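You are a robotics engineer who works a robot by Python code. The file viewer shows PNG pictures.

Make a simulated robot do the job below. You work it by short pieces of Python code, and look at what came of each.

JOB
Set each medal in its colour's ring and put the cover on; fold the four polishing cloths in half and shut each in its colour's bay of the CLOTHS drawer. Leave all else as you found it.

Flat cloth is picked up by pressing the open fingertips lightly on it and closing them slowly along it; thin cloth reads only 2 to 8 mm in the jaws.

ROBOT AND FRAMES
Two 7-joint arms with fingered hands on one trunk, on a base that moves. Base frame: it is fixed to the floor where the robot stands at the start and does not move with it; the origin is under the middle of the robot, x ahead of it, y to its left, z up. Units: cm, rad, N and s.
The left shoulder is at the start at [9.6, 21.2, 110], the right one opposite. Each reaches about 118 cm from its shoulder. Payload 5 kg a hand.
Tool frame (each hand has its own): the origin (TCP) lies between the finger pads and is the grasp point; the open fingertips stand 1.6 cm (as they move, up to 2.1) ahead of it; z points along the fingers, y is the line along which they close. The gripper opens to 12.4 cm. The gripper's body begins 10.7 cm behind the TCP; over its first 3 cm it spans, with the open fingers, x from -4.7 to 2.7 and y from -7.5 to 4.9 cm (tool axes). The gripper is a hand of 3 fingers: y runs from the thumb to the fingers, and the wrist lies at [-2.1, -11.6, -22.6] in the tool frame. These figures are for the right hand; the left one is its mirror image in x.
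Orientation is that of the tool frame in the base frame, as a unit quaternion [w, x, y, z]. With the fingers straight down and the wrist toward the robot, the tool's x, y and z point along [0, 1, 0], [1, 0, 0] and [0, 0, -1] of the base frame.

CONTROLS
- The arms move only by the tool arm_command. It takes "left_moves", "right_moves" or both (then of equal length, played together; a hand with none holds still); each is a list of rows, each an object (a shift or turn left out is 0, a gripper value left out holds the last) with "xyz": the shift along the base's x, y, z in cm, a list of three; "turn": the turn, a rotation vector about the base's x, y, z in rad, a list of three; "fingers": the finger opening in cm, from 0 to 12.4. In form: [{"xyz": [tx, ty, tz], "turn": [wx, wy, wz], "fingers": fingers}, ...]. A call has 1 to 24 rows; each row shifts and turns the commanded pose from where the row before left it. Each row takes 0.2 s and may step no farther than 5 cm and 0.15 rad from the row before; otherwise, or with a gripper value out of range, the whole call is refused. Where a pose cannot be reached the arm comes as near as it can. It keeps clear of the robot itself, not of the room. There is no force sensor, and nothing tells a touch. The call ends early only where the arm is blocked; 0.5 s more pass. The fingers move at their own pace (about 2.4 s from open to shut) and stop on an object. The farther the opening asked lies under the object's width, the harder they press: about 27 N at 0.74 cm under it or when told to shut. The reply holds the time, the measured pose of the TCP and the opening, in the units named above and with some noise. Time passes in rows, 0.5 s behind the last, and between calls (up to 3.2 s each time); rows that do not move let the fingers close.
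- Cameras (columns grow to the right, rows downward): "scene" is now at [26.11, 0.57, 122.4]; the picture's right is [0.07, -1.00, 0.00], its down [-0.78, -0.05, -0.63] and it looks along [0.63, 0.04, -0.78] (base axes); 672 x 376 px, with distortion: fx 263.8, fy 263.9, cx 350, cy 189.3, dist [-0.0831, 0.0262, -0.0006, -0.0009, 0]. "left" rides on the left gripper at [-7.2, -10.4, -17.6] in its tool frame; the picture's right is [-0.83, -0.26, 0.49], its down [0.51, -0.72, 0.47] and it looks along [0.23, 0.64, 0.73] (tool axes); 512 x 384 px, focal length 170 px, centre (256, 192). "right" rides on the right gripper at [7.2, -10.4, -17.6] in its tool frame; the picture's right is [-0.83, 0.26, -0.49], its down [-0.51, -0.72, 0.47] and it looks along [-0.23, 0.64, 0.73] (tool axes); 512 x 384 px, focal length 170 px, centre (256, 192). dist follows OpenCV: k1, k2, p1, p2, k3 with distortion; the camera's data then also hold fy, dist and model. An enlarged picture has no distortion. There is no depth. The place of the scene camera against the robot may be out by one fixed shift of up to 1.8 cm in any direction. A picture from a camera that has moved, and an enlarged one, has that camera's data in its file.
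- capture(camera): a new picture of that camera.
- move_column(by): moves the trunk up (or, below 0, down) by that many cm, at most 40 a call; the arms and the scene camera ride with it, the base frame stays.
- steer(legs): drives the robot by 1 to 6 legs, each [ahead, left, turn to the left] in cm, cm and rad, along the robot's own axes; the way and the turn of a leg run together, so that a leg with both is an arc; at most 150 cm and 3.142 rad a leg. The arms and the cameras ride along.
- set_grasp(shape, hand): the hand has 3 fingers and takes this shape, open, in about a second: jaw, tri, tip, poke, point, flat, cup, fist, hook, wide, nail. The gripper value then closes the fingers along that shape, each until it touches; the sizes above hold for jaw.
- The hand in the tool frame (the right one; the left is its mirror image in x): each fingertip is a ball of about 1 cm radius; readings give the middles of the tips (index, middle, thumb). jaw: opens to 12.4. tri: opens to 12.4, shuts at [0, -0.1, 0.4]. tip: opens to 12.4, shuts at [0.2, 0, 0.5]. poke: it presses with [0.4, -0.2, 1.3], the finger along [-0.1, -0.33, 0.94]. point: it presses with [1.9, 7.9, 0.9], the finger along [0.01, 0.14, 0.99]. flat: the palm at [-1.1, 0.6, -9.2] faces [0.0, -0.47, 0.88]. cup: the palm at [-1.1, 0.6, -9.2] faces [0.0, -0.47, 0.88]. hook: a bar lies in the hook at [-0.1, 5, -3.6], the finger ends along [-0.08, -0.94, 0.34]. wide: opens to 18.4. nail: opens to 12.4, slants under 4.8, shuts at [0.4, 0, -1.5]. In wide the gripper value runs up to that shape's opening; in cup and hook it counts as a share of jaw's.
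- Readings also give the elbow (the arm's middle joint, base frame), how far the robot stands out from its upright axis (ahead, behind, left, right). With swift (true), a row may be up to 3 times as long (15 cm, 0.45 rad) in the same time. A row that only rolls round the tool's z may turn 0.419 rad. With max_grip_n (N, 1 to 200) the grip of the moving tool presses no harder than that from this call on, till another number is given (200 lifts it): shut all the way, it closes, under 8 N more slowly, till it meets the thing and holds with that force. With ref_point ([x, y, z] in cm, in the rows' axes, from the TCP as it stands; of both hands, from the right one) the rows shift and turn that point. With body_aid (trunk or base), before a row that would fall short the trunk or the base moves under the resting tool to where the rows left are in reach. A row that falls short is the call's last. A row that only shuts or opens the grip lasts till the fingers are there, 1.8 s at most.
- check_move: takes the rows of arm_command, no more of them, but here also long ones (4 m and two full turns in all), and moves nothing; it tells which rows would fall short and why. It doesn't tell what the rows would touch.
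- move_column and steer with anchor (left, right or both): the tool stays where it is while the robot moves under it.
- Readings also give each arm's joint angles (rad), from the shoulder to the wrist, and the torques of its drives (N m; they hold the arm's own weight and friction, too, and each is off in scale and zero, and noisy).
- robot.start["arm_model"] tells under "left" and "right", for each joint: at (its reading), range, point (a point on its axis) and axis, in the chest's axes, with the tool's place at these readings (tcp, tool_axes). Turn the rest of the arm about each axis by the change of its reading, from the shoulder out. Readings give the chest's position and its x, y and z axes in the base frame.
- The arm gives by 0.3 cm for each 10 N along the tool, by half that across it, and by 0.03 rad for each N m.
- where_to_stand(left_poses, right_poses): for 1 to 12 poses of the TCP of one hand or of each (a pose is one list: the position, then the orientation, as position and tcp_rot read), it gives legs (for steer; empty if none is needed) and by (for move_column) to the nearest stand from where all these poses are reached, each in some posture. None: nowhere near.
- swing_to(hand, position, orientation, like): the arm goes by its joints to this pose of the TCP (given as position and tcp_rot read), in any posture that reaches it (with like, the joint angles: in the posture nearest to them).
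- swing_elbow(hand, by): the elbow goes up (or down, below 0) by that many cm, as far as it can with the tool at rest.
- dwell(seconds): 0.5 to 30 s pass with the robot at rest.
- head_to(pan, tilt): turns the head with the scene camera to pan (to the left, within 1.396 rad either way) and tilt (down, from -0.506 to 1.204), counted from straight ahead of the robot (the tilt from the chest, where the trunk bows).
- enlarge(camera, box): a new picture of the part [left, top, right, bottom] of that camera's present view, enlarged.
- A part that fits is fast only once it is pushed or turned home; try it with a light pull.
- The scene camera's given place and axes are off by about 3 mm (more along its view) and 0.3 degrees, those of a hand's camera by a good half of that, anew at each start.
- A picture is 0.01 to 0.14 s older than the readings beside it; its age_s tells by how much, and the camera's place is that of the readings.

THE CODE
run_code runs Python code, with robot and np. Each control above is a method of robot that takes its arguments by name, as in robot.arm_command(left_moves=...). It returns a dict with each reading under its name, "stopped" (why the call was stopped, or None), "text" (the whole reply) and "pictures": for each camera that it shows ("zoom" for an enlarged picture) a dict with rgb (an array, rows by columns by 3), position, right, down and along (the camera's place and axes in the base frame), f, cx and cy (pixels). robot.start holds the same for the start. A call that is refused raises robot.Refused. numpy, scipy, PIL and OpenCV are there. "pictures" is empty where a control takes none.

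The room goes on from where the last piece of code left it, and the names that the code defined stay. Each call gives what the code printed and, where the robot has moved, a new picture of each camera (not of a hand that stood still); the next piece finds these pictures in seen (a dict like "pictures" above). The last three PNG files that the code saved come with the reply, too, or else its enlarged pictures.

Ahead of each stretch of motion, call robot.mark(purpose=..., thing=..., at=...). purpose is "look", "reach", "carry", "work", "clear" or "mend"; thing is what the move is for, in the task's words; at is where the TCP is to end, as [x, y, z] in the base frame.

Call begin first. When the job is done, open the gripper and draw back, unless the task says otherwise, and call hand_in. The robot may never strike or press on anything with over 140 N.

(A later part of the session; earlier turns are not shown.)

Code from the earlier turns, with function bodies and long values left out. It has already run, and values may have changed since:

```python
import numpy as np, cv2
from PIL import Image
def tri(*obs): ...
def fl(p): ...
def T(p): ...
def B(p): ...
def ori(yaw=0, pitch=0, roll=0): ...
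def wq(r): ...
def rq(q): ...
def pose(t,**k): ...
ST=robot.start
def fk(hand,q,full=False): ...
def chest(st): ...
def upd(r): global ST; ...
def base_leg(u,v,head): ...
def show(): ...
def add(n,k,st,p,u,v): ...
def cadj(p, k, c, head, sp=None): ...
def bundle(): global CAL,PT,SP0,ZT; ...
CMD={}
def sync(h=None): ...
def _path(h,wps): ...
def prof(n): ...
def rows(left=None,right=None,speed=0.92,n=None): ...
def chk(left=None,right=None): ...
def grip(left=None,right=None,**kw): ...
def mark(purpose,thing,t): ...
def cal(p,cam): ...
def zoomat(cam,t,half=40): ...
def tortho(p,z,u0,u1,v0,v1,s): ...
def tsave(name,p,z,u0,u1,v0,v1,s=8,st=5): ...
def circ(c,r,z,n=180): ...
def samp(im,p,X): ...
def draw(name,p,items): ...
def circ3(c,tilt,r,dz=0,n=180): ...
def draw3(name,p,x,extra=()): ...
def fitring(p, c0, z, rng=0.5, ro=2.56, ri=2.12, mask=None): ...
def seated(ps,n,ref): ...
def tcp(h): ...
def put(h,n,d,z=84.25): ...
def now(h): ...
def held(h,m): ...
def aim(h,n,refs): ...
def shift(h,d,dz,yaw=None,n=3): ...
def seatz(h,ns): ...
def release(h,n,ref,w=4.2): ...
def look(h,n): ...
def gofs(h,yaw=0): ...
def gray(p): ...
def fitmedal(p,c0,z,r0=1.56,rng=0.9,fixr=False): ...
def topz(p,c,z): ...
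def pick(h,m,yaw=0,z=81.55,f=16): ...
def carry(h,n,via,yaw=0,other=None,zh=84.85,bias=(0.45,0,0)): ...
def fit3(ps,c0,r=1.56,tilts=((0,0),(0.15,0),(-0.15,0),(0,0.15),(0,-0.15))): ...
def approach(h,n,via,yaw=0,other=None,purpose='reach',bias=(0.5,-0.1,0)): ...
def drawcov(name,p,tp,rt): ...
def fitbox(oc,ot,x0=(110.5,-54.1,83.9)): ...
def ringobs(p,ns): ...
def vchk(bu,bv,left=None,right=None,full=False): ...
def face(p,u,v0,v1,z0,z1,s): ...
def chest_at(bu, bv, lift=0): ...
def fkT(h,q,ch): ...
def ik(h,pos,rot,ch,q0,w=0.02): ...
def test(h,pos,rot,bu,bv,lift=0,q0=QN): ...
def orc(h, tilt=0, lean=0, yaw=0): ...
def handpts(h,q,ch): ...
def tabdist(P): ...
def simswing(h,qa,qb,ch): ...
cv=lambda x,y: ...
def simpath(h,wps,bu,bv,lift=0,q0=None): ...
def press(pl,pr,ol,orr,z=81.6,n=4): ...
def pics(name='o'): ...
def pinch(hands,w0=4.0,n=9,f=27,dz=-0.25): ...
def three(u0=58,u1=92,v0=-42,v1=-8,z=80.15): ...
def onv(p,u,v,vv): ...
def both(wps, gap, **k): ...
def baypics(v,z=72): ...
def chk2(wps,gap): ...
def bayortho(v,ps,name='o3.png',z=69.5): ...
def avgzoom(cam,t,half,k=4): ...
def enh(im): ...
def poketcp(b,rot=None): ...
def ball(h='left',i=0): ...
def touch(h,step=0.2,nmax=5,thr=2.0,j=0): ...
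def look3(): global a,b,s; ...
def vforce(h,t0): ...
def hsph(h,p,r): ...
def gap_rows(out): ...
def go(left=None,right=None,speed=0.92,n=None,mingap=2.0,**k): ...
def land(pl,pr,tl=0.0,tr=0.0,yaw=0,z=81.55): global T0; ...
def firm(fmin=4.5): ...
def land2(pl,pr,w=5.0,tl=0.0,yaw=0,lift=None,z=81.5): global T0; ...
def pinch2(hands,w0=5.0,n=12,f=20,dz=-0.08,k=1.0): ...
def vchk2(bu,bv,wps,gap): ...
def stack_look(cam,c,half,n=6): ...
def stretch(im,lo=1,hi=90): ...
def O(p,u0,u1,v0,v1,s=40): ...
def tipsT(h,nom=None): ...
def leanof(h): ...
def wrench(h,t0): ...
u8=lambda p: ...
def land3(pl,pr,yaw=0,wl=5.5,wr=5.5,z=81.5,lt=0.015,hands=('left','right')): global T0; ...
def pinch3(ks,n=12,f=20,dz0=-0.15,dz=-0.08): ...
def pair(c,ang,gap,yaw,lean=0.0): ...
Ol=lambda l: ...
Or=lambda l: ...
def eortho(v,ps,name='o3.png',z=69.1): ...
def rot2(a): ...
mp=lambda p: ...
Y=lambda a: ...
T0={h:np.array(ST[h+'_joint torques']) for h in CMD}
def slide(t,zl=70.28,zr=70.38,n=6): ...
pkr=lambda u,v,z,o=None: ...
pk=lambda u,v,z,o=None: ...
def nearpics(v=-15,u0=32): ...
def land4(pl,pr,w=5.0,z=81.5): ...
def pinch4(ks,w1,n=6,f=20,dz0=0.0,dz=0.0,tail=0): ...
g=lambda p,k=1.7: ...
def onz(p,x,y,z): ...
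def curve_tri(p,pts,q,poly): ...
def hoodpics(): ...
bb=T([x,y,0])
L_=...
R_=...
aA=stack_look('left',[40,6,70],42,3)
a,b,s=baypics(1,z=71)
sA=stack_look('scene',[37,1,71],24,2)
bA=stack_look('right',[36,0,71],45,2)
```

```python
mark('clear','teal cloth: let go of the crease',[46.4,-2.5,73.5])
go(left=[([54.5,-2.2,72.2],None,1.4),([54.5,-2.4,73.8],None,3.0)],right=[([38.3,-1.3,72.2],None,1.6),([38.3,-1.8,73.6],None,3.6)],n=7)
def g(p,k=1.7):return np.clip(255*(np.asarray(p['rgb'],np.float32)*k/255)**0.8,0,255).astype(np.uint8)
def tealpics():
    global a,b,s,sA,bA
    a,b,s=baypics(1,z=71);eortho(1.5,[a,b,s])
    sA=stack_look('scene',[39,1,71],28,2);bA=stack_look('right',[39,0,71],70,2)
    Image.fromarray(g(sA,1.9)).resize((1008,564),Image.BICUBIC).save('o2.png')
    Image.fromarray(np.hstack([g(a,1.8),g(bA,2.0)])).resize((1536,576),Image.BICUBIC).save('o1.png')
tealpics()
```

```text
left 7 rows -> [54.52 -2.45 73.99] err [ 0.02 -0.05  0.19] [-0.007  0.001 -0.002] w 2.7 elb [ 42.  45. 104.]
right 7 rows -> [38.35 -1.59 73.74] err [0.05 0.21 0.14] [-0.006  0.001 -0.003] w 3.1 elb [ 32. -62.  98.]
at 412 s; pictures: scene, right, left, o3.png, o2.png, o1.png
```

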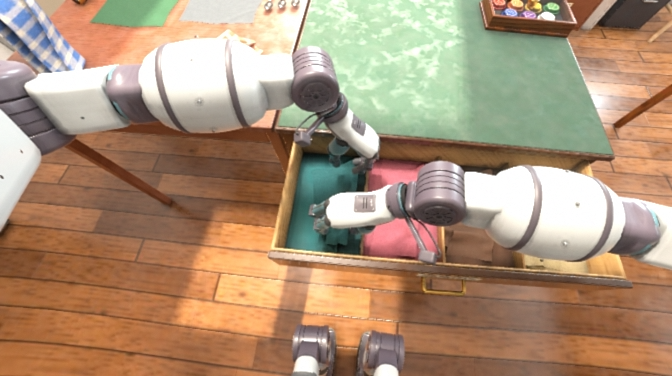

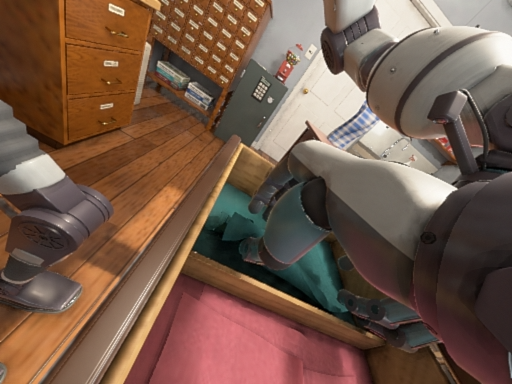

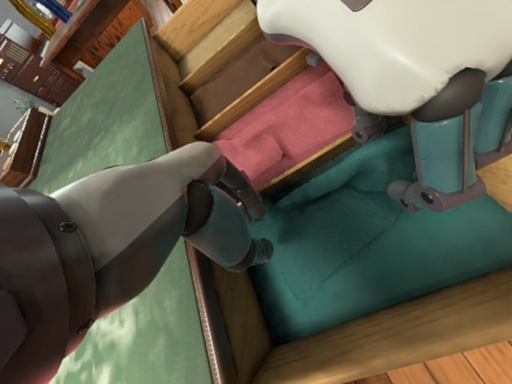

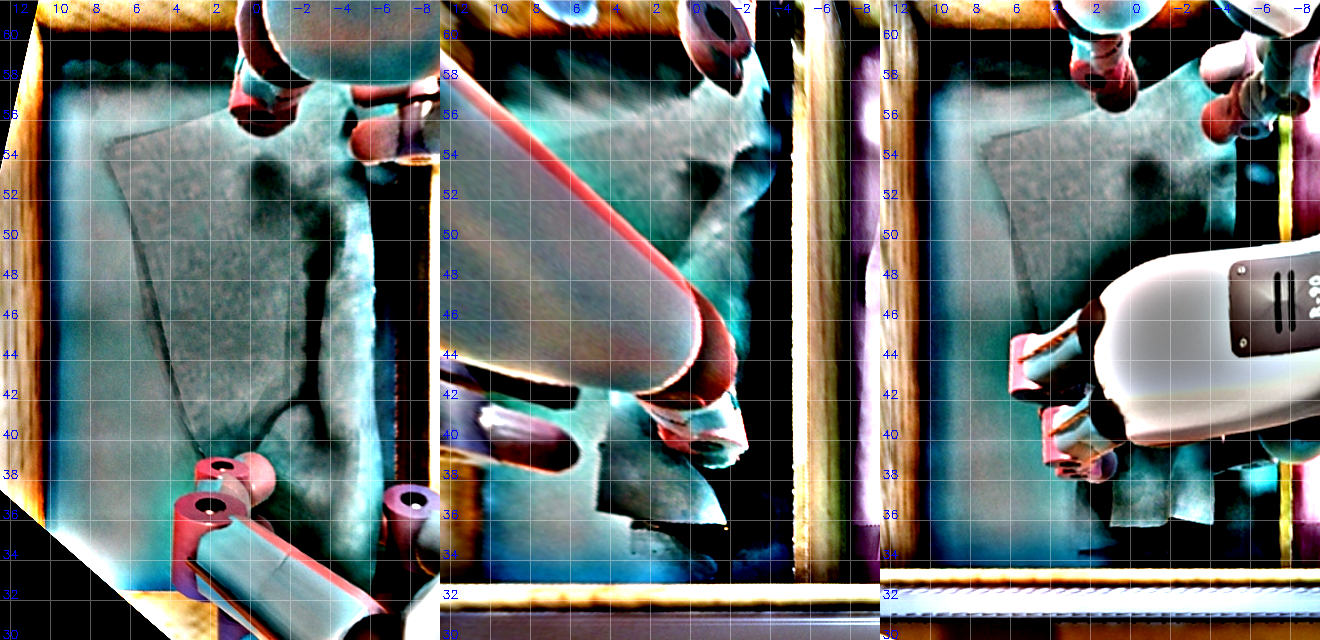

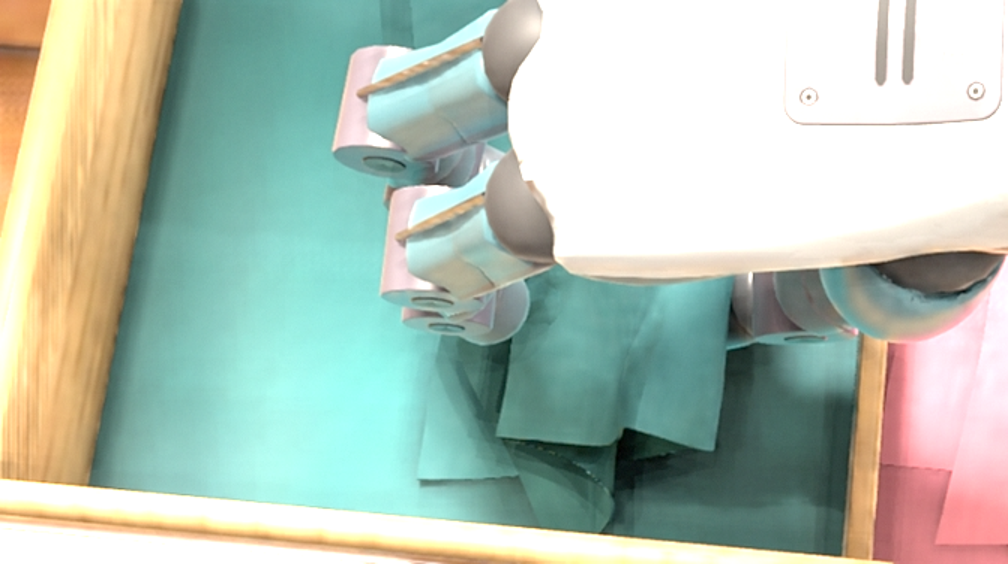

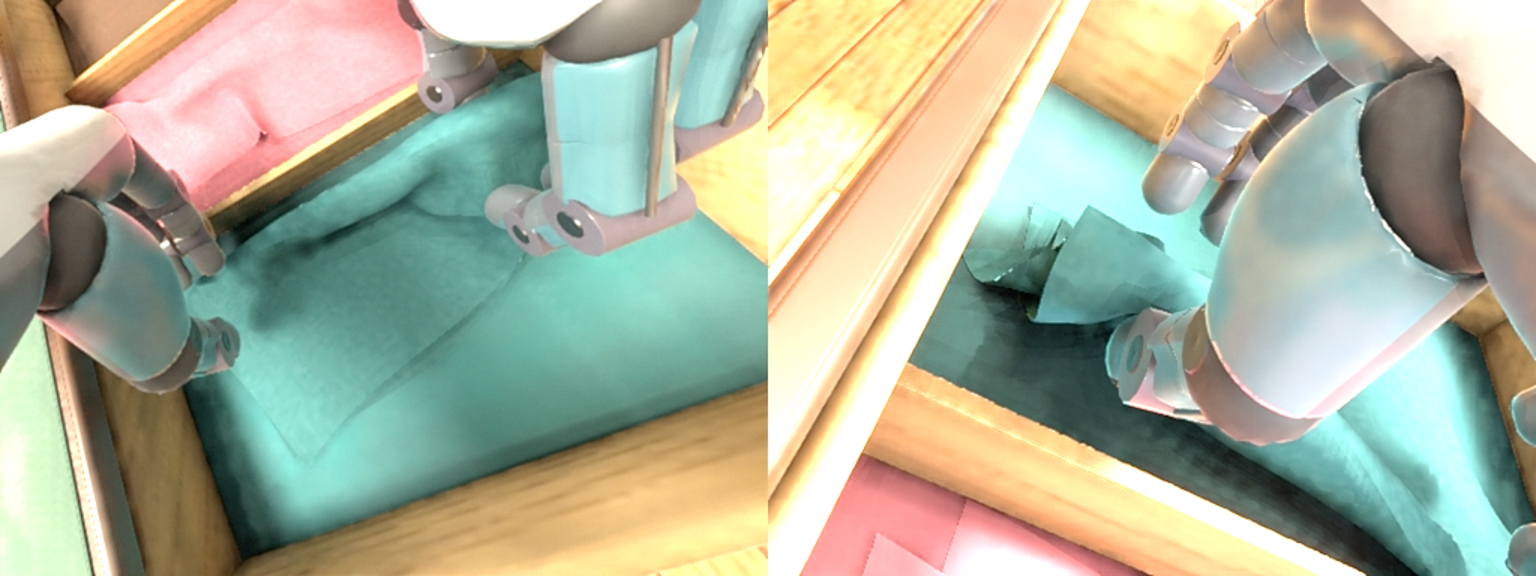

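```python
mark('clear','teal cloth: lift the hands',[48,-8,81])
go(left=[([54.5,-2.6,76.5],None),([53,1,81],Ol(0.1),1.0)],right=[([38.4,-3.0,76.5],None),([40,-13,81.5],Or(0.05))],n=6)
sA=stack_look('scene',[38,1,71],22,3);bA=stack_look('right',[37,0,71],42,3);aA=stack_look('left',[37,1,70],42,3)
Image.fromarray(g(sA,1.9)).resize((1344,752),Image.BICUBIC).save('o1.png')
Image.fromarray(g(bA,2.0)).resize((1024,768),Image.BICUBIC).save('o2.png')
Image.fromarray(g(aA,2.0)).resize((1024,768),Image.BICUBIC).save('o3.png')
```

```text
left 6 rows -> [53.01  0.91 81.13] err [ 0.01 -0.09  0.13] [-0.    -0.001 -0.004] w 1.3 elb [ 37.  50. 108.]
right 6 rows -> [ 39.84 -13.04  81.82] err [-0.16 -0.04  0.32] [-0.001  0.001  0.004] w 3.62 elb [ 30. -68. 107.]
at 413 s; pictures: scene, right, left, o1.png, o2.png, o3.png
```

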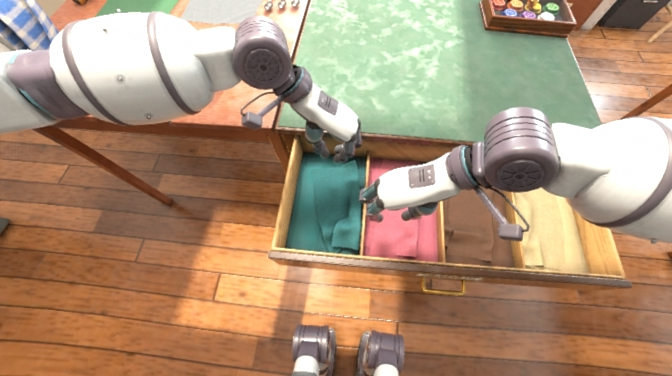

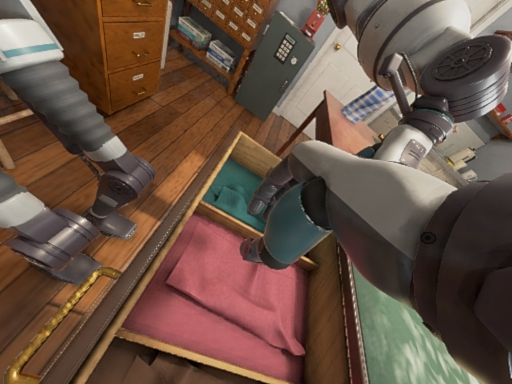

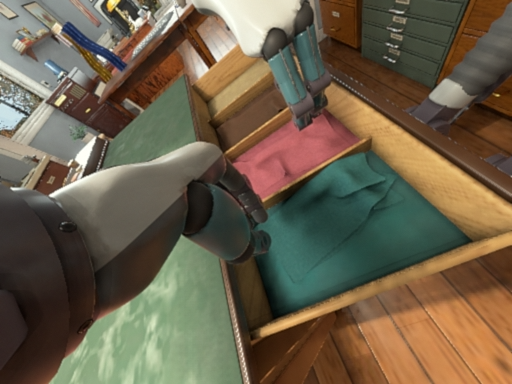

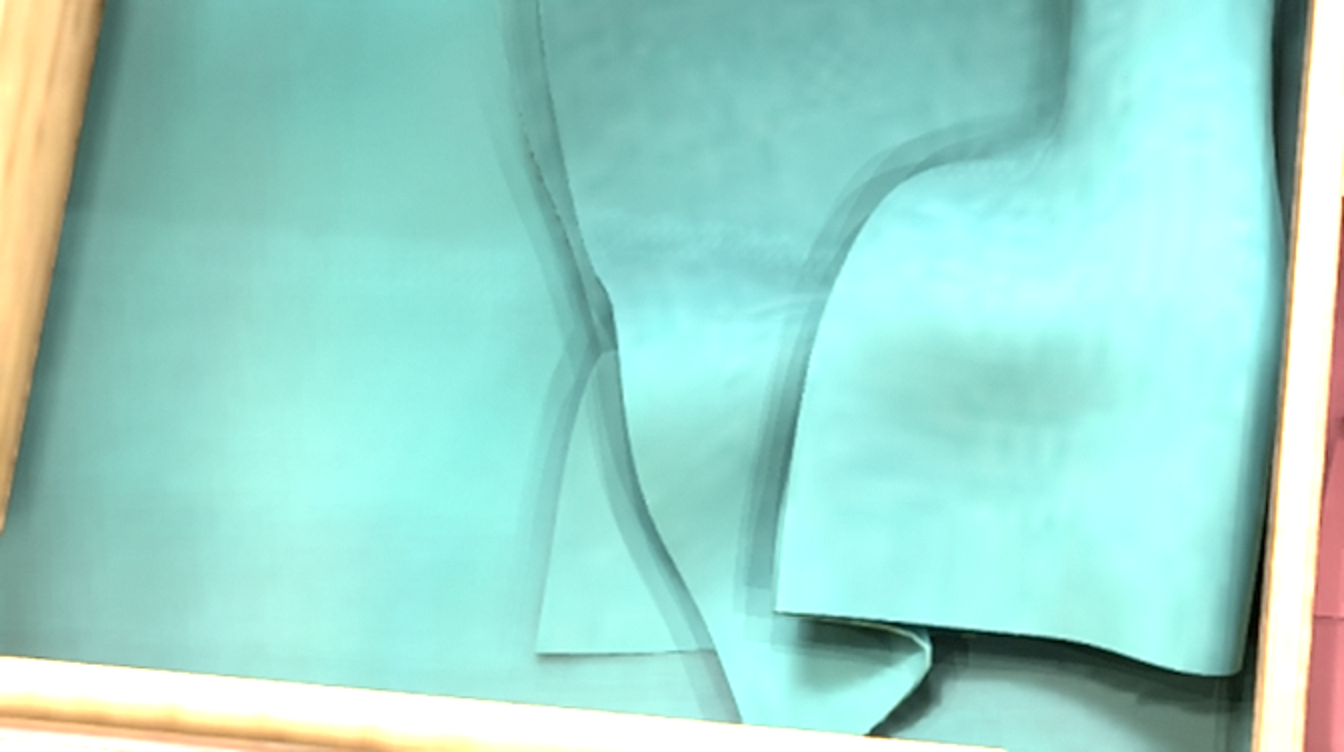

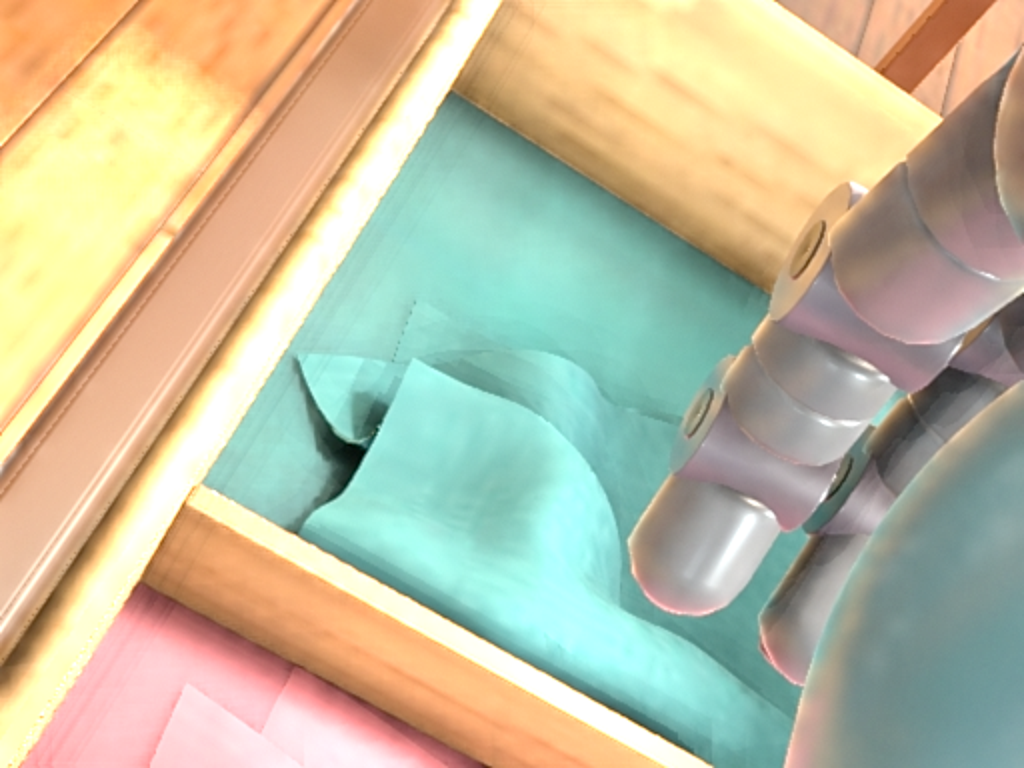

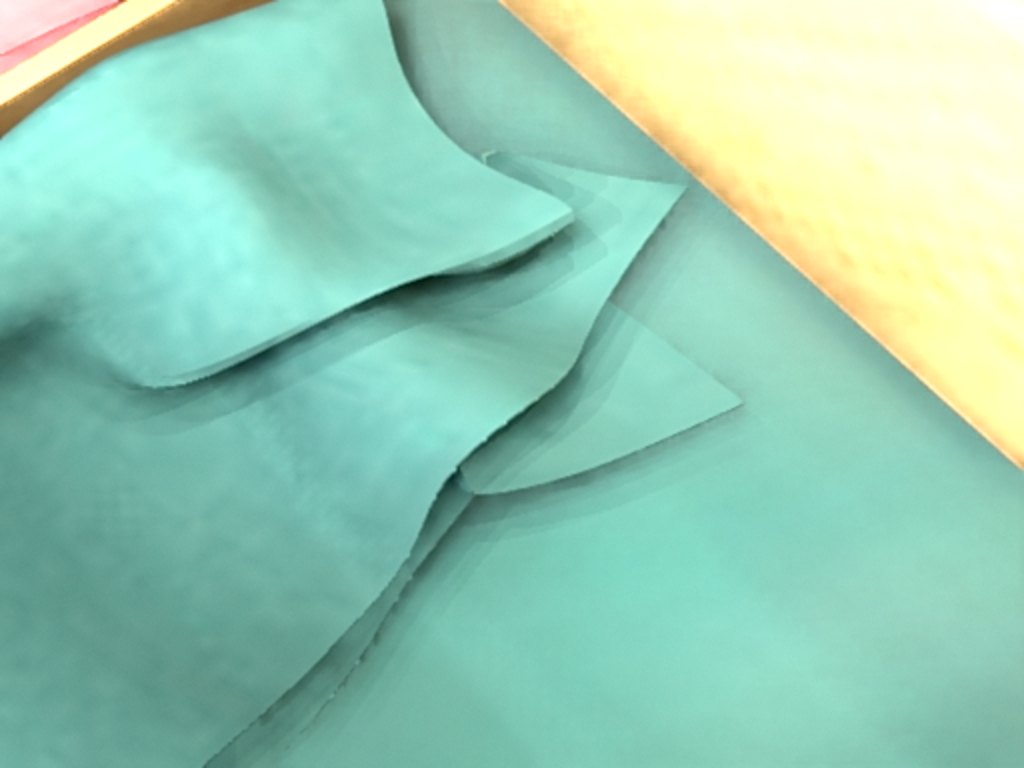

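```python
for nm,ob in {'top':[(bA,298,355),(aA,687,186)],'bot':[(sA,538,654),(bA,416,301),(aA,743,402)],'F':[(sA,776,610),(bA,413,359),(aA,574,215)],'inner':[(sA,930,655),(bA,362,445),(aA,490,152)],'crease':[(sA,1240,673),(bA,305,528)]}.items():
    X,e=tri(*[(p,x/2,y/2) for p,x,y in ob]);print(nm,T(X).round(2),e)
Image.fromarray(np.hstack([O(p,31,43,-8,8,32) for p in (aA,sA,bA)])).save('o3.png')
OPR=orc('right',lean=0.1,tilt=-0.42);BR=np.array([0.45,0.1,0.38])
print(vchk(bb[0],bb[1],right=[([38,-6,80],OPR),(pkr(34.8,-0.6,75),OPR),(pkr(33.6,-0.6,69.6),OPR),(pkr(34,4.6,69.6),OPR)]))
```

```text
top [32.47 -0.86 69.05] [0.08, 0.08]
bot [34.3   2.66 68.97] [0.09, 0.13, 0.05]
F [34.8  -0.72 70.91] [0.11, 0.14, 0.05]
inner [34.67 -2.81 69.88] [0.04, 0.02, 0.03]
crease [34.32 -7.09 72.37] [0.03, 0.03]
every row is in reach
at 413 s; pictures: scene, o3.png
```

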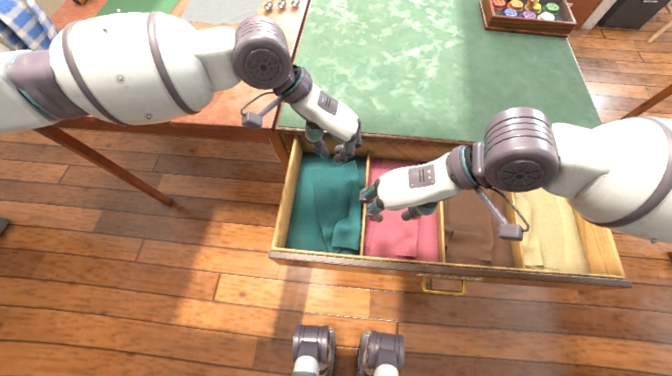

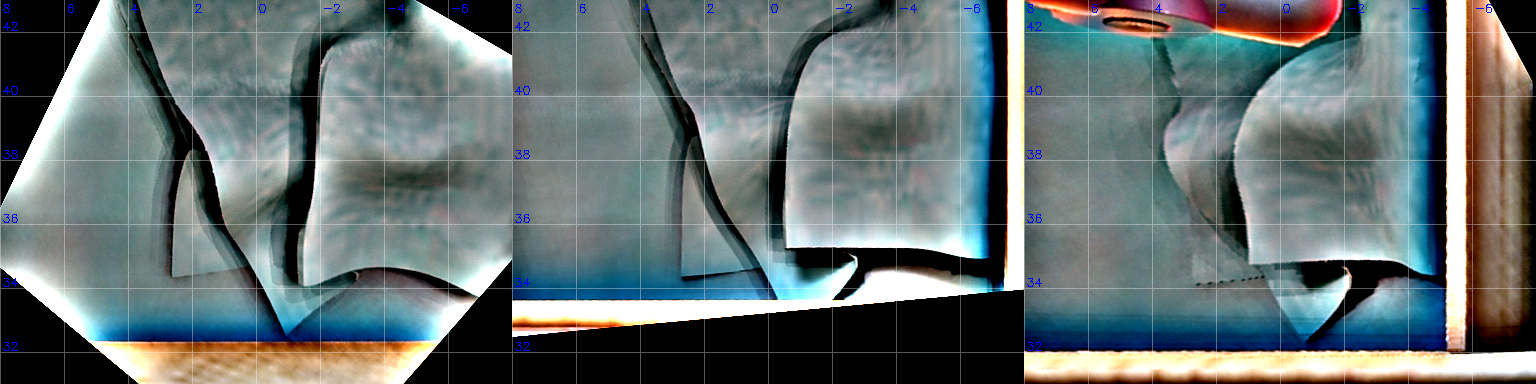

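```python
mark('mend','teal cloth: finger to its top corner',pkr(33.5,-0.9,69.9))
upd(robot.set_grasp(shape='poke',hand='right'));CMD['right'][2]=ST['right_grip_width'];print(ST['right_shape'],ST['right_grip_width'],ST['right_fingertips'])
go(right=[([38,-5,80],OPR),(pkr(34.6,-0.9,75),OPR),(pkr(33.7,-0.9,71.1),OPR)],left=[([55,3,83],Ol(0.1))],speed=0.7)
T0['right']=np.array(ST['right_joint torques']);print(ball('right').round(2),ST['right_fingertips'])
def tnear():
    global a,b,s
    a=zoomat('left',[36,1,70],45);b=zoomat('right',[35,1,70],55);s=zoomat('scene',[38,1,70],30)
    Image.fromarray(np.hstack([g(a,1.9),g(b,1.9)])).resize((1536,576),Image.BICUBIC).save('o1.png');Image.fromarray(g(s,1.8)).save('o2.png')
    Image.fromarray(np.hstack([O(p,31,43,-8,8,32) for p in (a,s,b)])).save('o3.png')
tnear()
```

```text
poke 0.03 [[0.35, 0.36, 0.59], [-1.29, -0.44, -5.41], [1.87, 0.1, -4.27]]
left 9 rows -> [54.87  3.07 83.01] err [-0.13  0.07  0.01] [ 0.     0.001 -0.002] w 1.03 elb [ 37.  52. 109.]
right 9 rows -> [34.2  -0.74 71.6 ] err [-0.07  0.27  0.35] [-0.005  0.004 -0.001] w 0.03 elb [ 38. -57.  97.]
[33.67 -0.93 71.37] [[0.37, 0.08, 0.35], [-1.31, -0.35, -5.68], [0.82, -0.5, -5.04]]
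at 417 s; pictures: scene, right, left, o1.png, o2.png, o3.png
```

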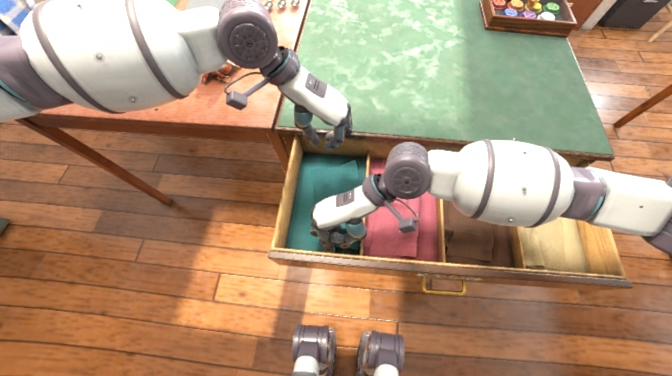

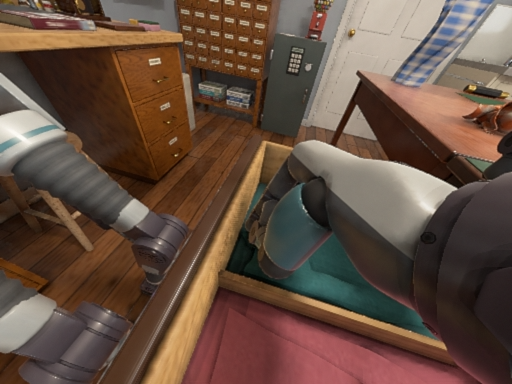

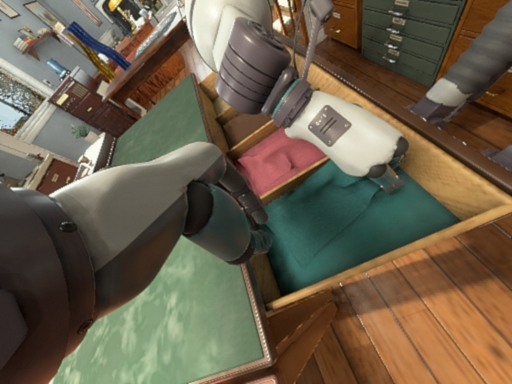

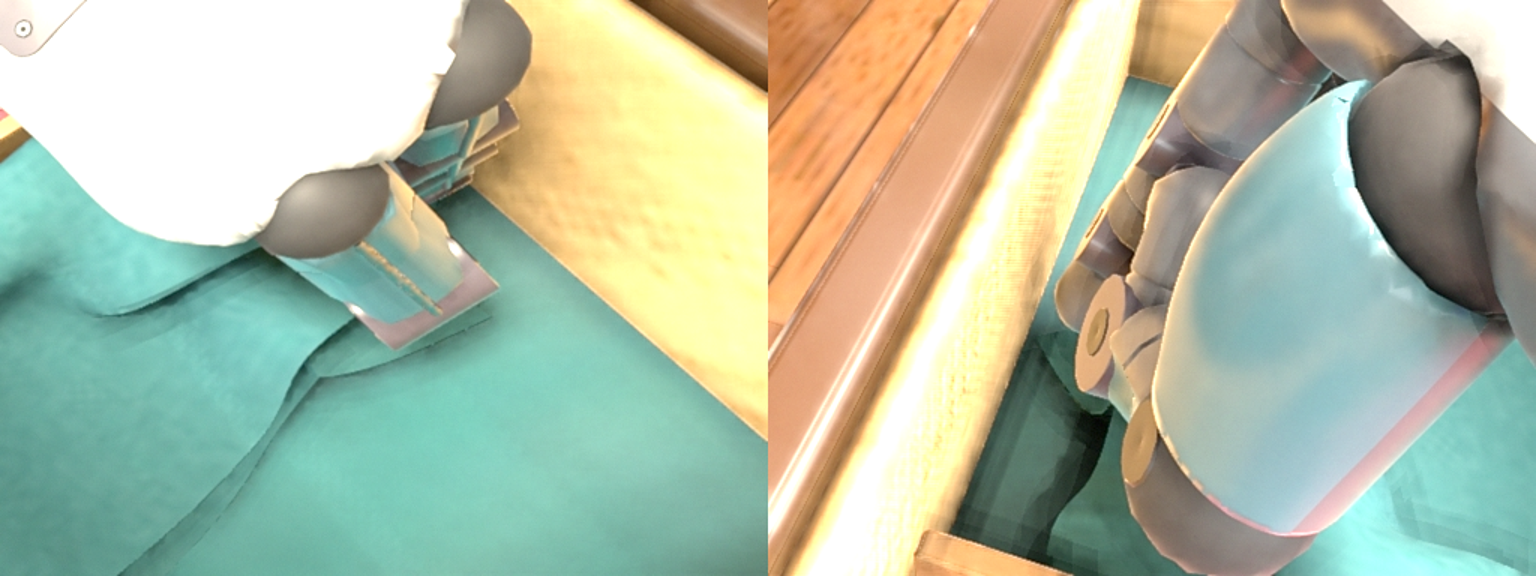

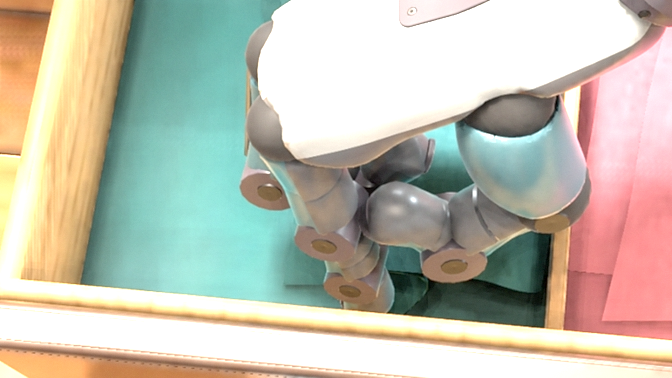

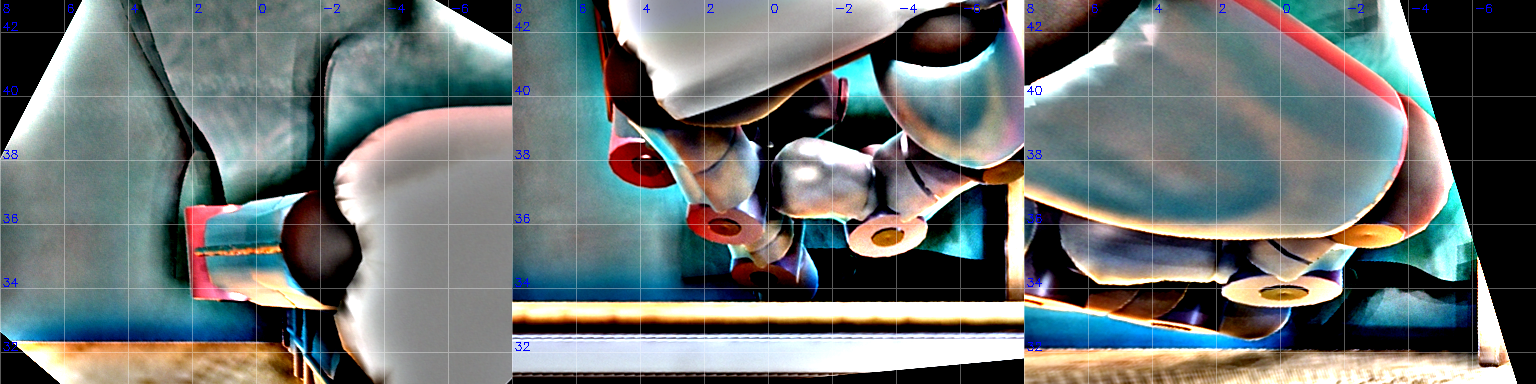

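```python
d=np.array([33.55,-0.9,69.72])-ball('right');c=CMD['right'][0].copy()
go(right=[(c+d,)],n=3);F=wrench('right',T0['right'])[0];print(ball('right').round(2),F,ST['right_fingertips'])
if F[2]<6:
    go(right=[(CMD['right'][0]+[0,0,-0.2],)],n=1);print(ball('right').round(2),wrench('right',T0['right'])[0],ST['right_fingertips'])
c=CMD['right'][0].copy()
mark('mend','teal cloth: draw the pleat out by its top corner',c+[0,4.6,0])
go(right=[(c+[0.0,4.6,0.0],)],n=9);print(ball('right').round(2),wrench('right',T0['right'])[0],ST['right_fingertips'])
tnear()
```

```text
right 3 rows -> [34.03 -0.66 70.17] err [-0.11  0.33  0.57] [-0.003  0.003  0.001] w 0.03 elb [ 37. -57.  96.]
[33.36 -0.67 69.82] [-0.1  1.6  8.9] [[0.47, 0.17, 0.4], [-1.31, -0.35, -5.68], [0.82, -0.5, -5.04]]
right 9 rows -> [34.3   3.7  70.07] err [0.16 0.09 0.47] [-0.005  0.004  0.001] w 0.03 elb [ 39. -53.  94.]
[33.48  3.83 69.99] [-0.  -4.3  7. ] [[0.4, 0.22, 0.44], [-1.31, -0.35, -5.68], [0.78, -0.36, -5.0]]
at 420 s; pictures: scene, right, o1.png, o2.png, o3.png
```

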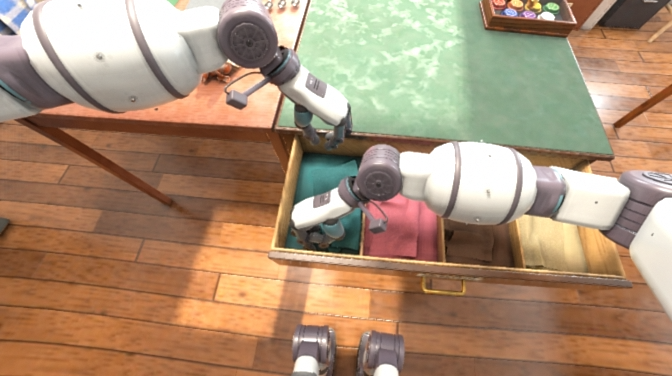

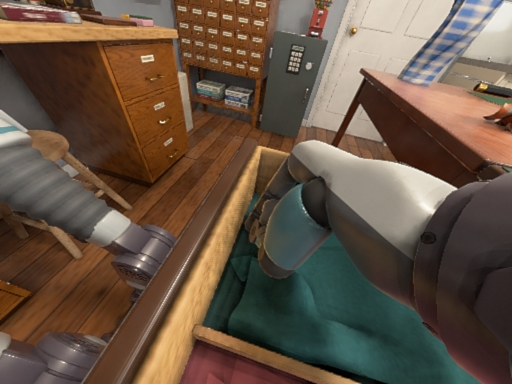

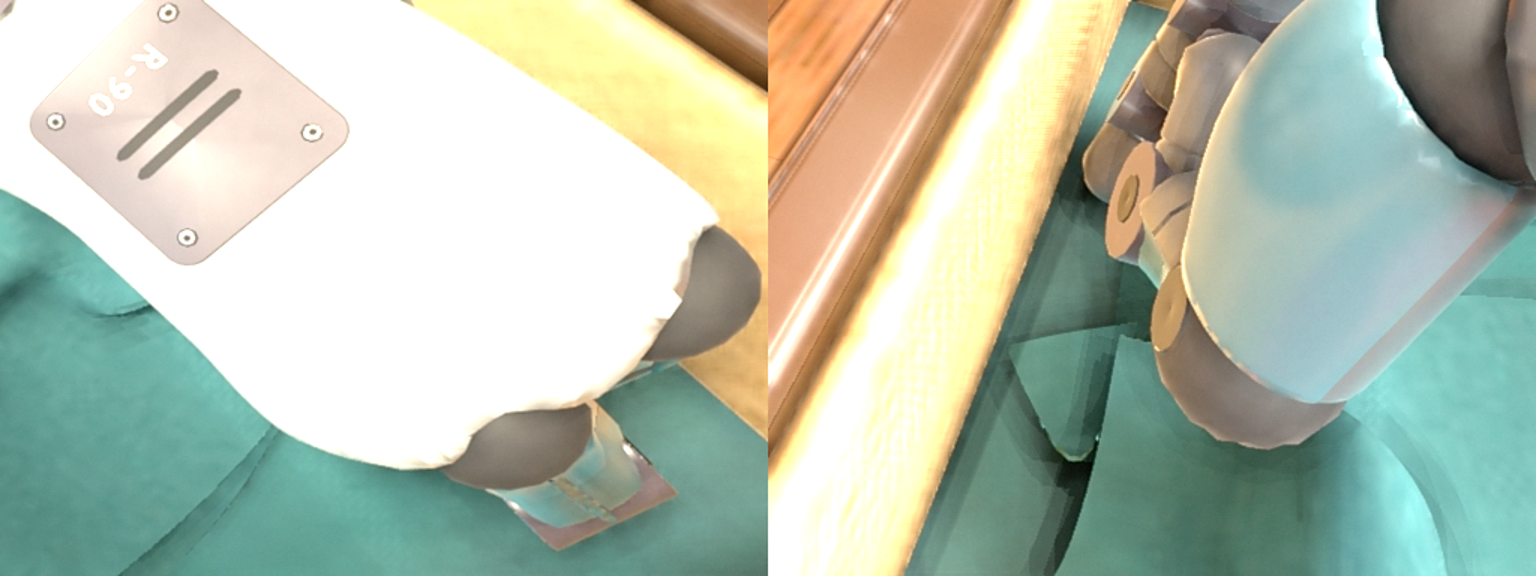

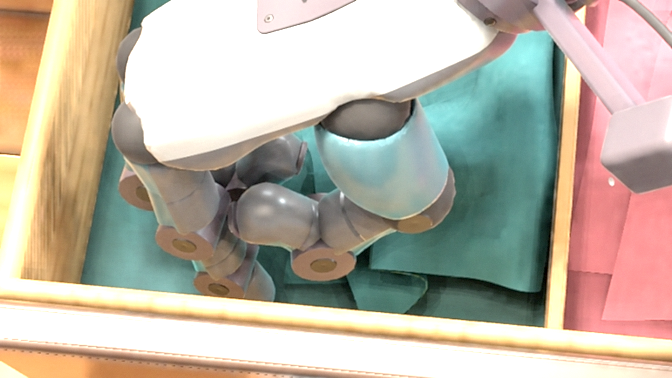

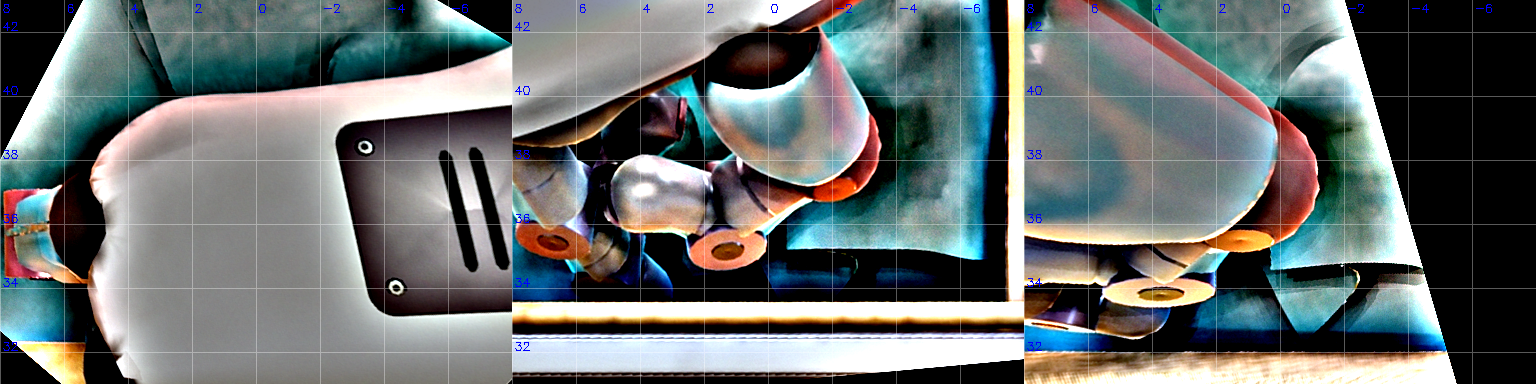

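```python
c=CMD['right'][0].copy()
mark('mend','teal cloth: finger deeper on its top corner',pkr(34.0,-1.55,69.9))
go(right=[(c+[0,-0.3,1.7],),(c+[0.15,-5.2,1.7],)],n=6)
T0['right']=np.array(ST['right_joint torques']);print(ball('right').round(2))
d=np.array([34.0,-1.55,69.62])-ball('right');c=CMD['right'][0].copy()
go(right=[(c+d,)],n=3);F=wrench('right',T0['right'])[0];print(ball('right').round(2),F,ST['right_fingertips'])
tnear()
```

```text
right 6 rows -> [34.13 -1.41 71.55] err [-0.16  0.18  0.25] [-0.003  0.001  0.001] w 0.03 elb [ 37. -58.  97.]
[33.51 -1.42 71.27]
right 3 rows -> [34.55 -1.5  70.12] err [-0.24  0.22  0.47] [-0.006  0.002 -0.001] w 0.03 elb [ 37. -58.  97.]
[33.95 -1.17 69.92] [-1.7  1.5  5. ] [[0.53, 0.13, 0.35], [-1.31, -0.35, -5.68], [0.74, -0.53, -5.06]]
at 423 s; pictures: scene, right, o1.png, o2.png, o3.png
```

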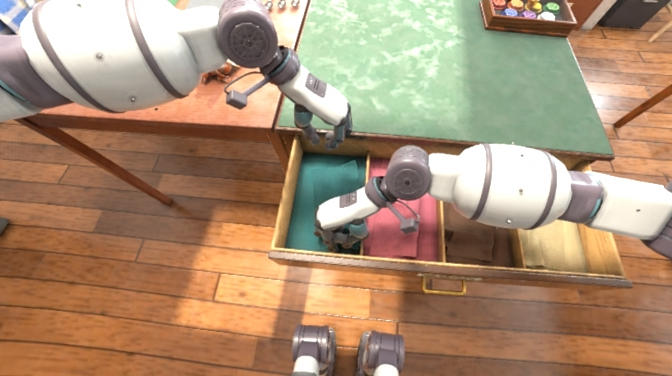

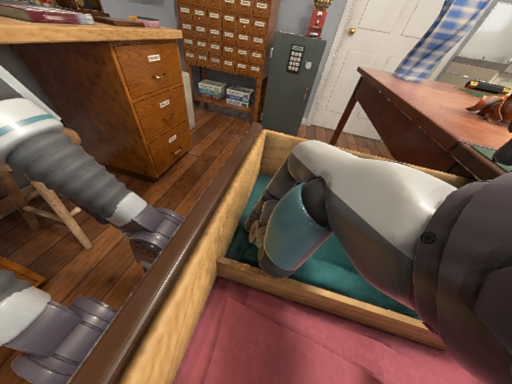

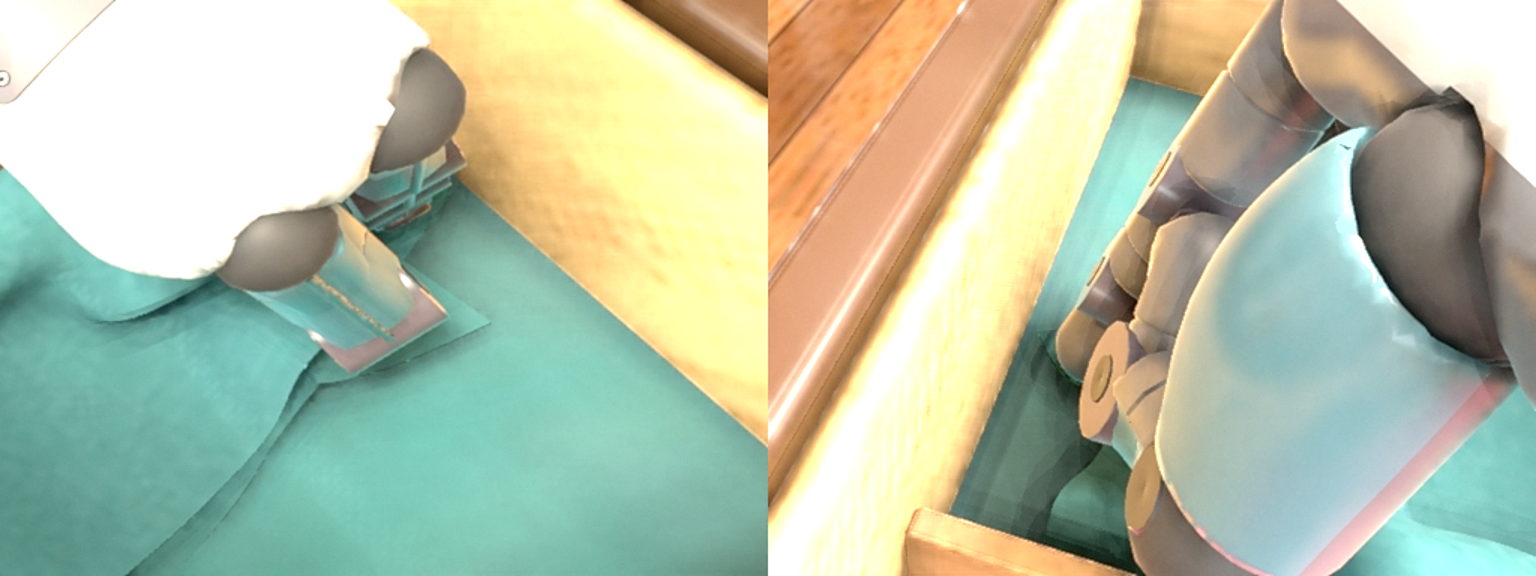

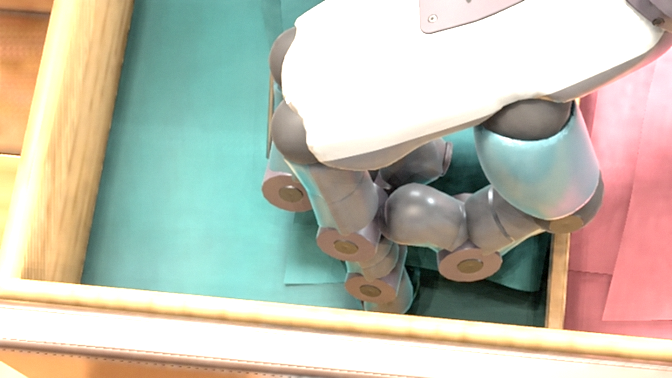

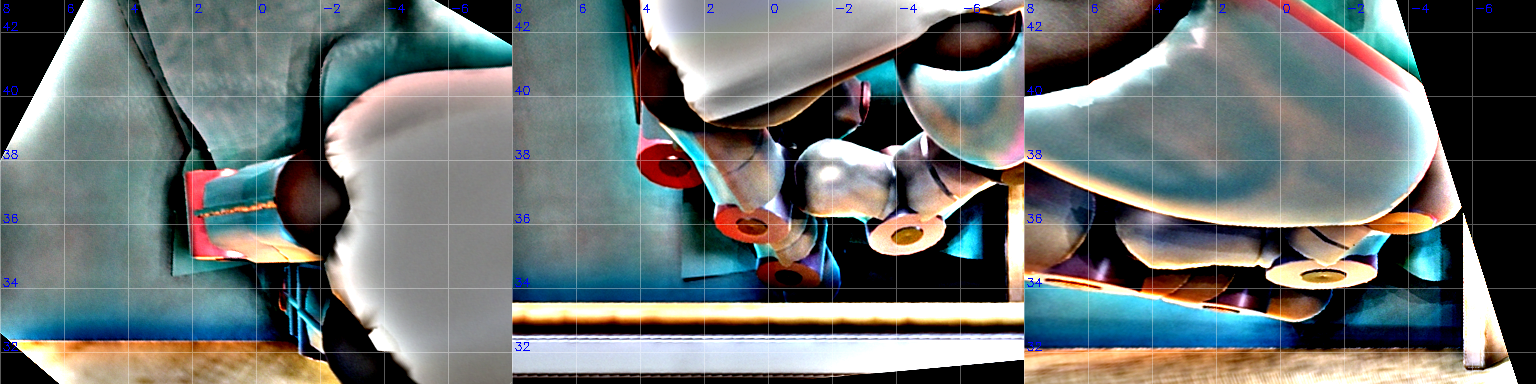

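```python
c=CMD['right'][0].copy()
mark('mend','teal cloth: draw the pleat out by its top corner',c+[0,5.5,-0.2])
go(right=[(c+[0,0,-0.22],)],n=1)
go(right=[(c+[-0.1,2.2,-0.22],)],n=7);print(ball('right').round(2),wrench('right',T0['right'])[0],ST['right_fingertips'])
tnear()
```

```text
right 1 rows -> [34.51 -1.47 70.08] err [-0.27  0.24  0.65] [-0.001  0.005  0.   ] w 0.03 elb [ 37. -58.  97.]
right 7 rows -> [34.62  0.56 70.08] err [-0.06  0.08  0.65] [-0.005  0.004 -0.001] w 0.03 elb [ 38. -56.  96.]
[34.09  0.49 69.97] [-0.9 -5.  12. ] [[0.46, 0.13, 0.35], [-1.31, -0.35, -5.68], [0.74, -0.53, -5.06]]
at 425 s; pictures: scene, right, o1.png, o2.png, o3.png
```

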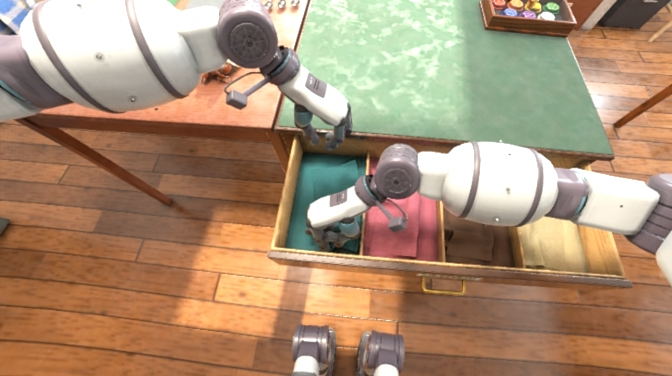

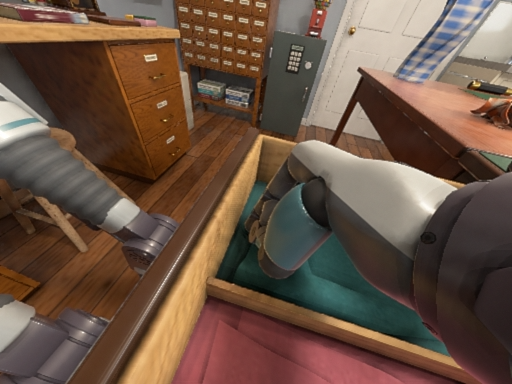

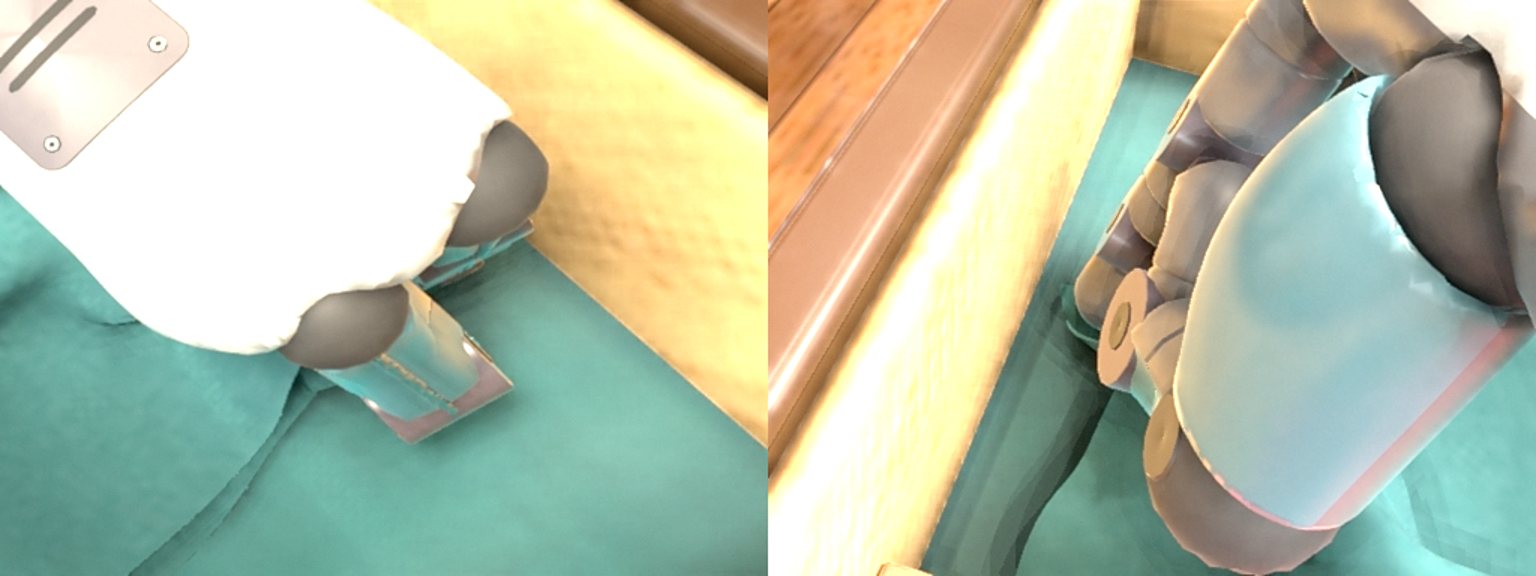

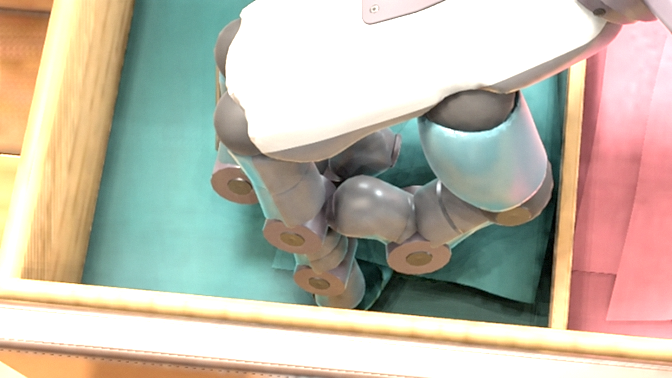

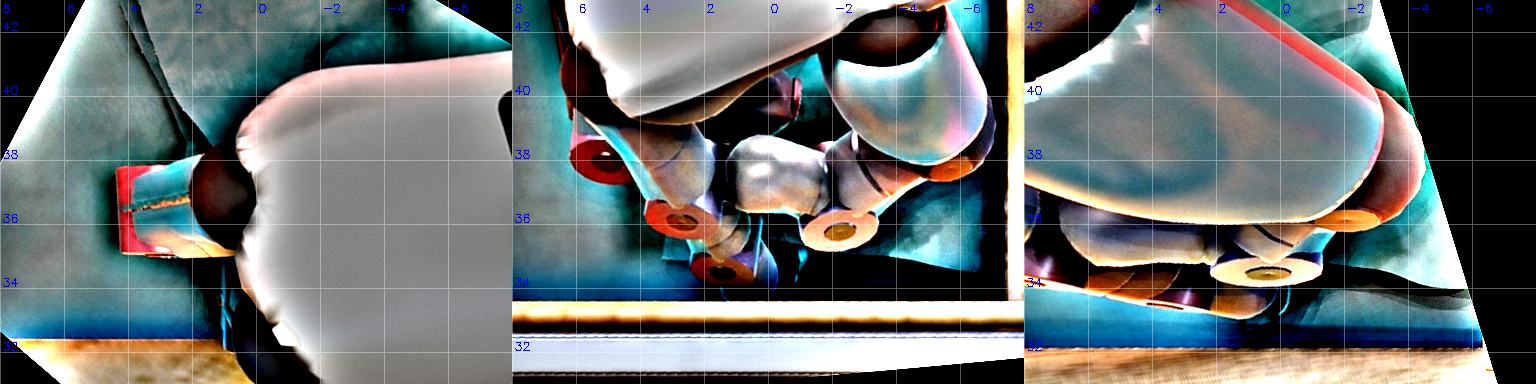

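```python
c=CMD['right'][0].copy()
go(right=[(c+[-0.1,3.9,0.05],)],n=9);print(ball('right').round(2),wrench('right',T0['right'])[0],ST['right_fingertips'])
tnear()
```

```text
right 9 rows -> [34.57  4.42 69.95] err [-0.02  0.03  0.47] [-0.003  0.003  0.001] w 0.03 elb [ 40. -52.  94.]
[33.95  4.32 69.95] [-0.9 -6.3 12.7] [[0.54, -0.07, 0.31], [-1.31, -0.35, -5.68], [0.74, -0.36, -4.99]]
at 427 s; pictures: scene, right, o1.png, o2.png, o3.png
```

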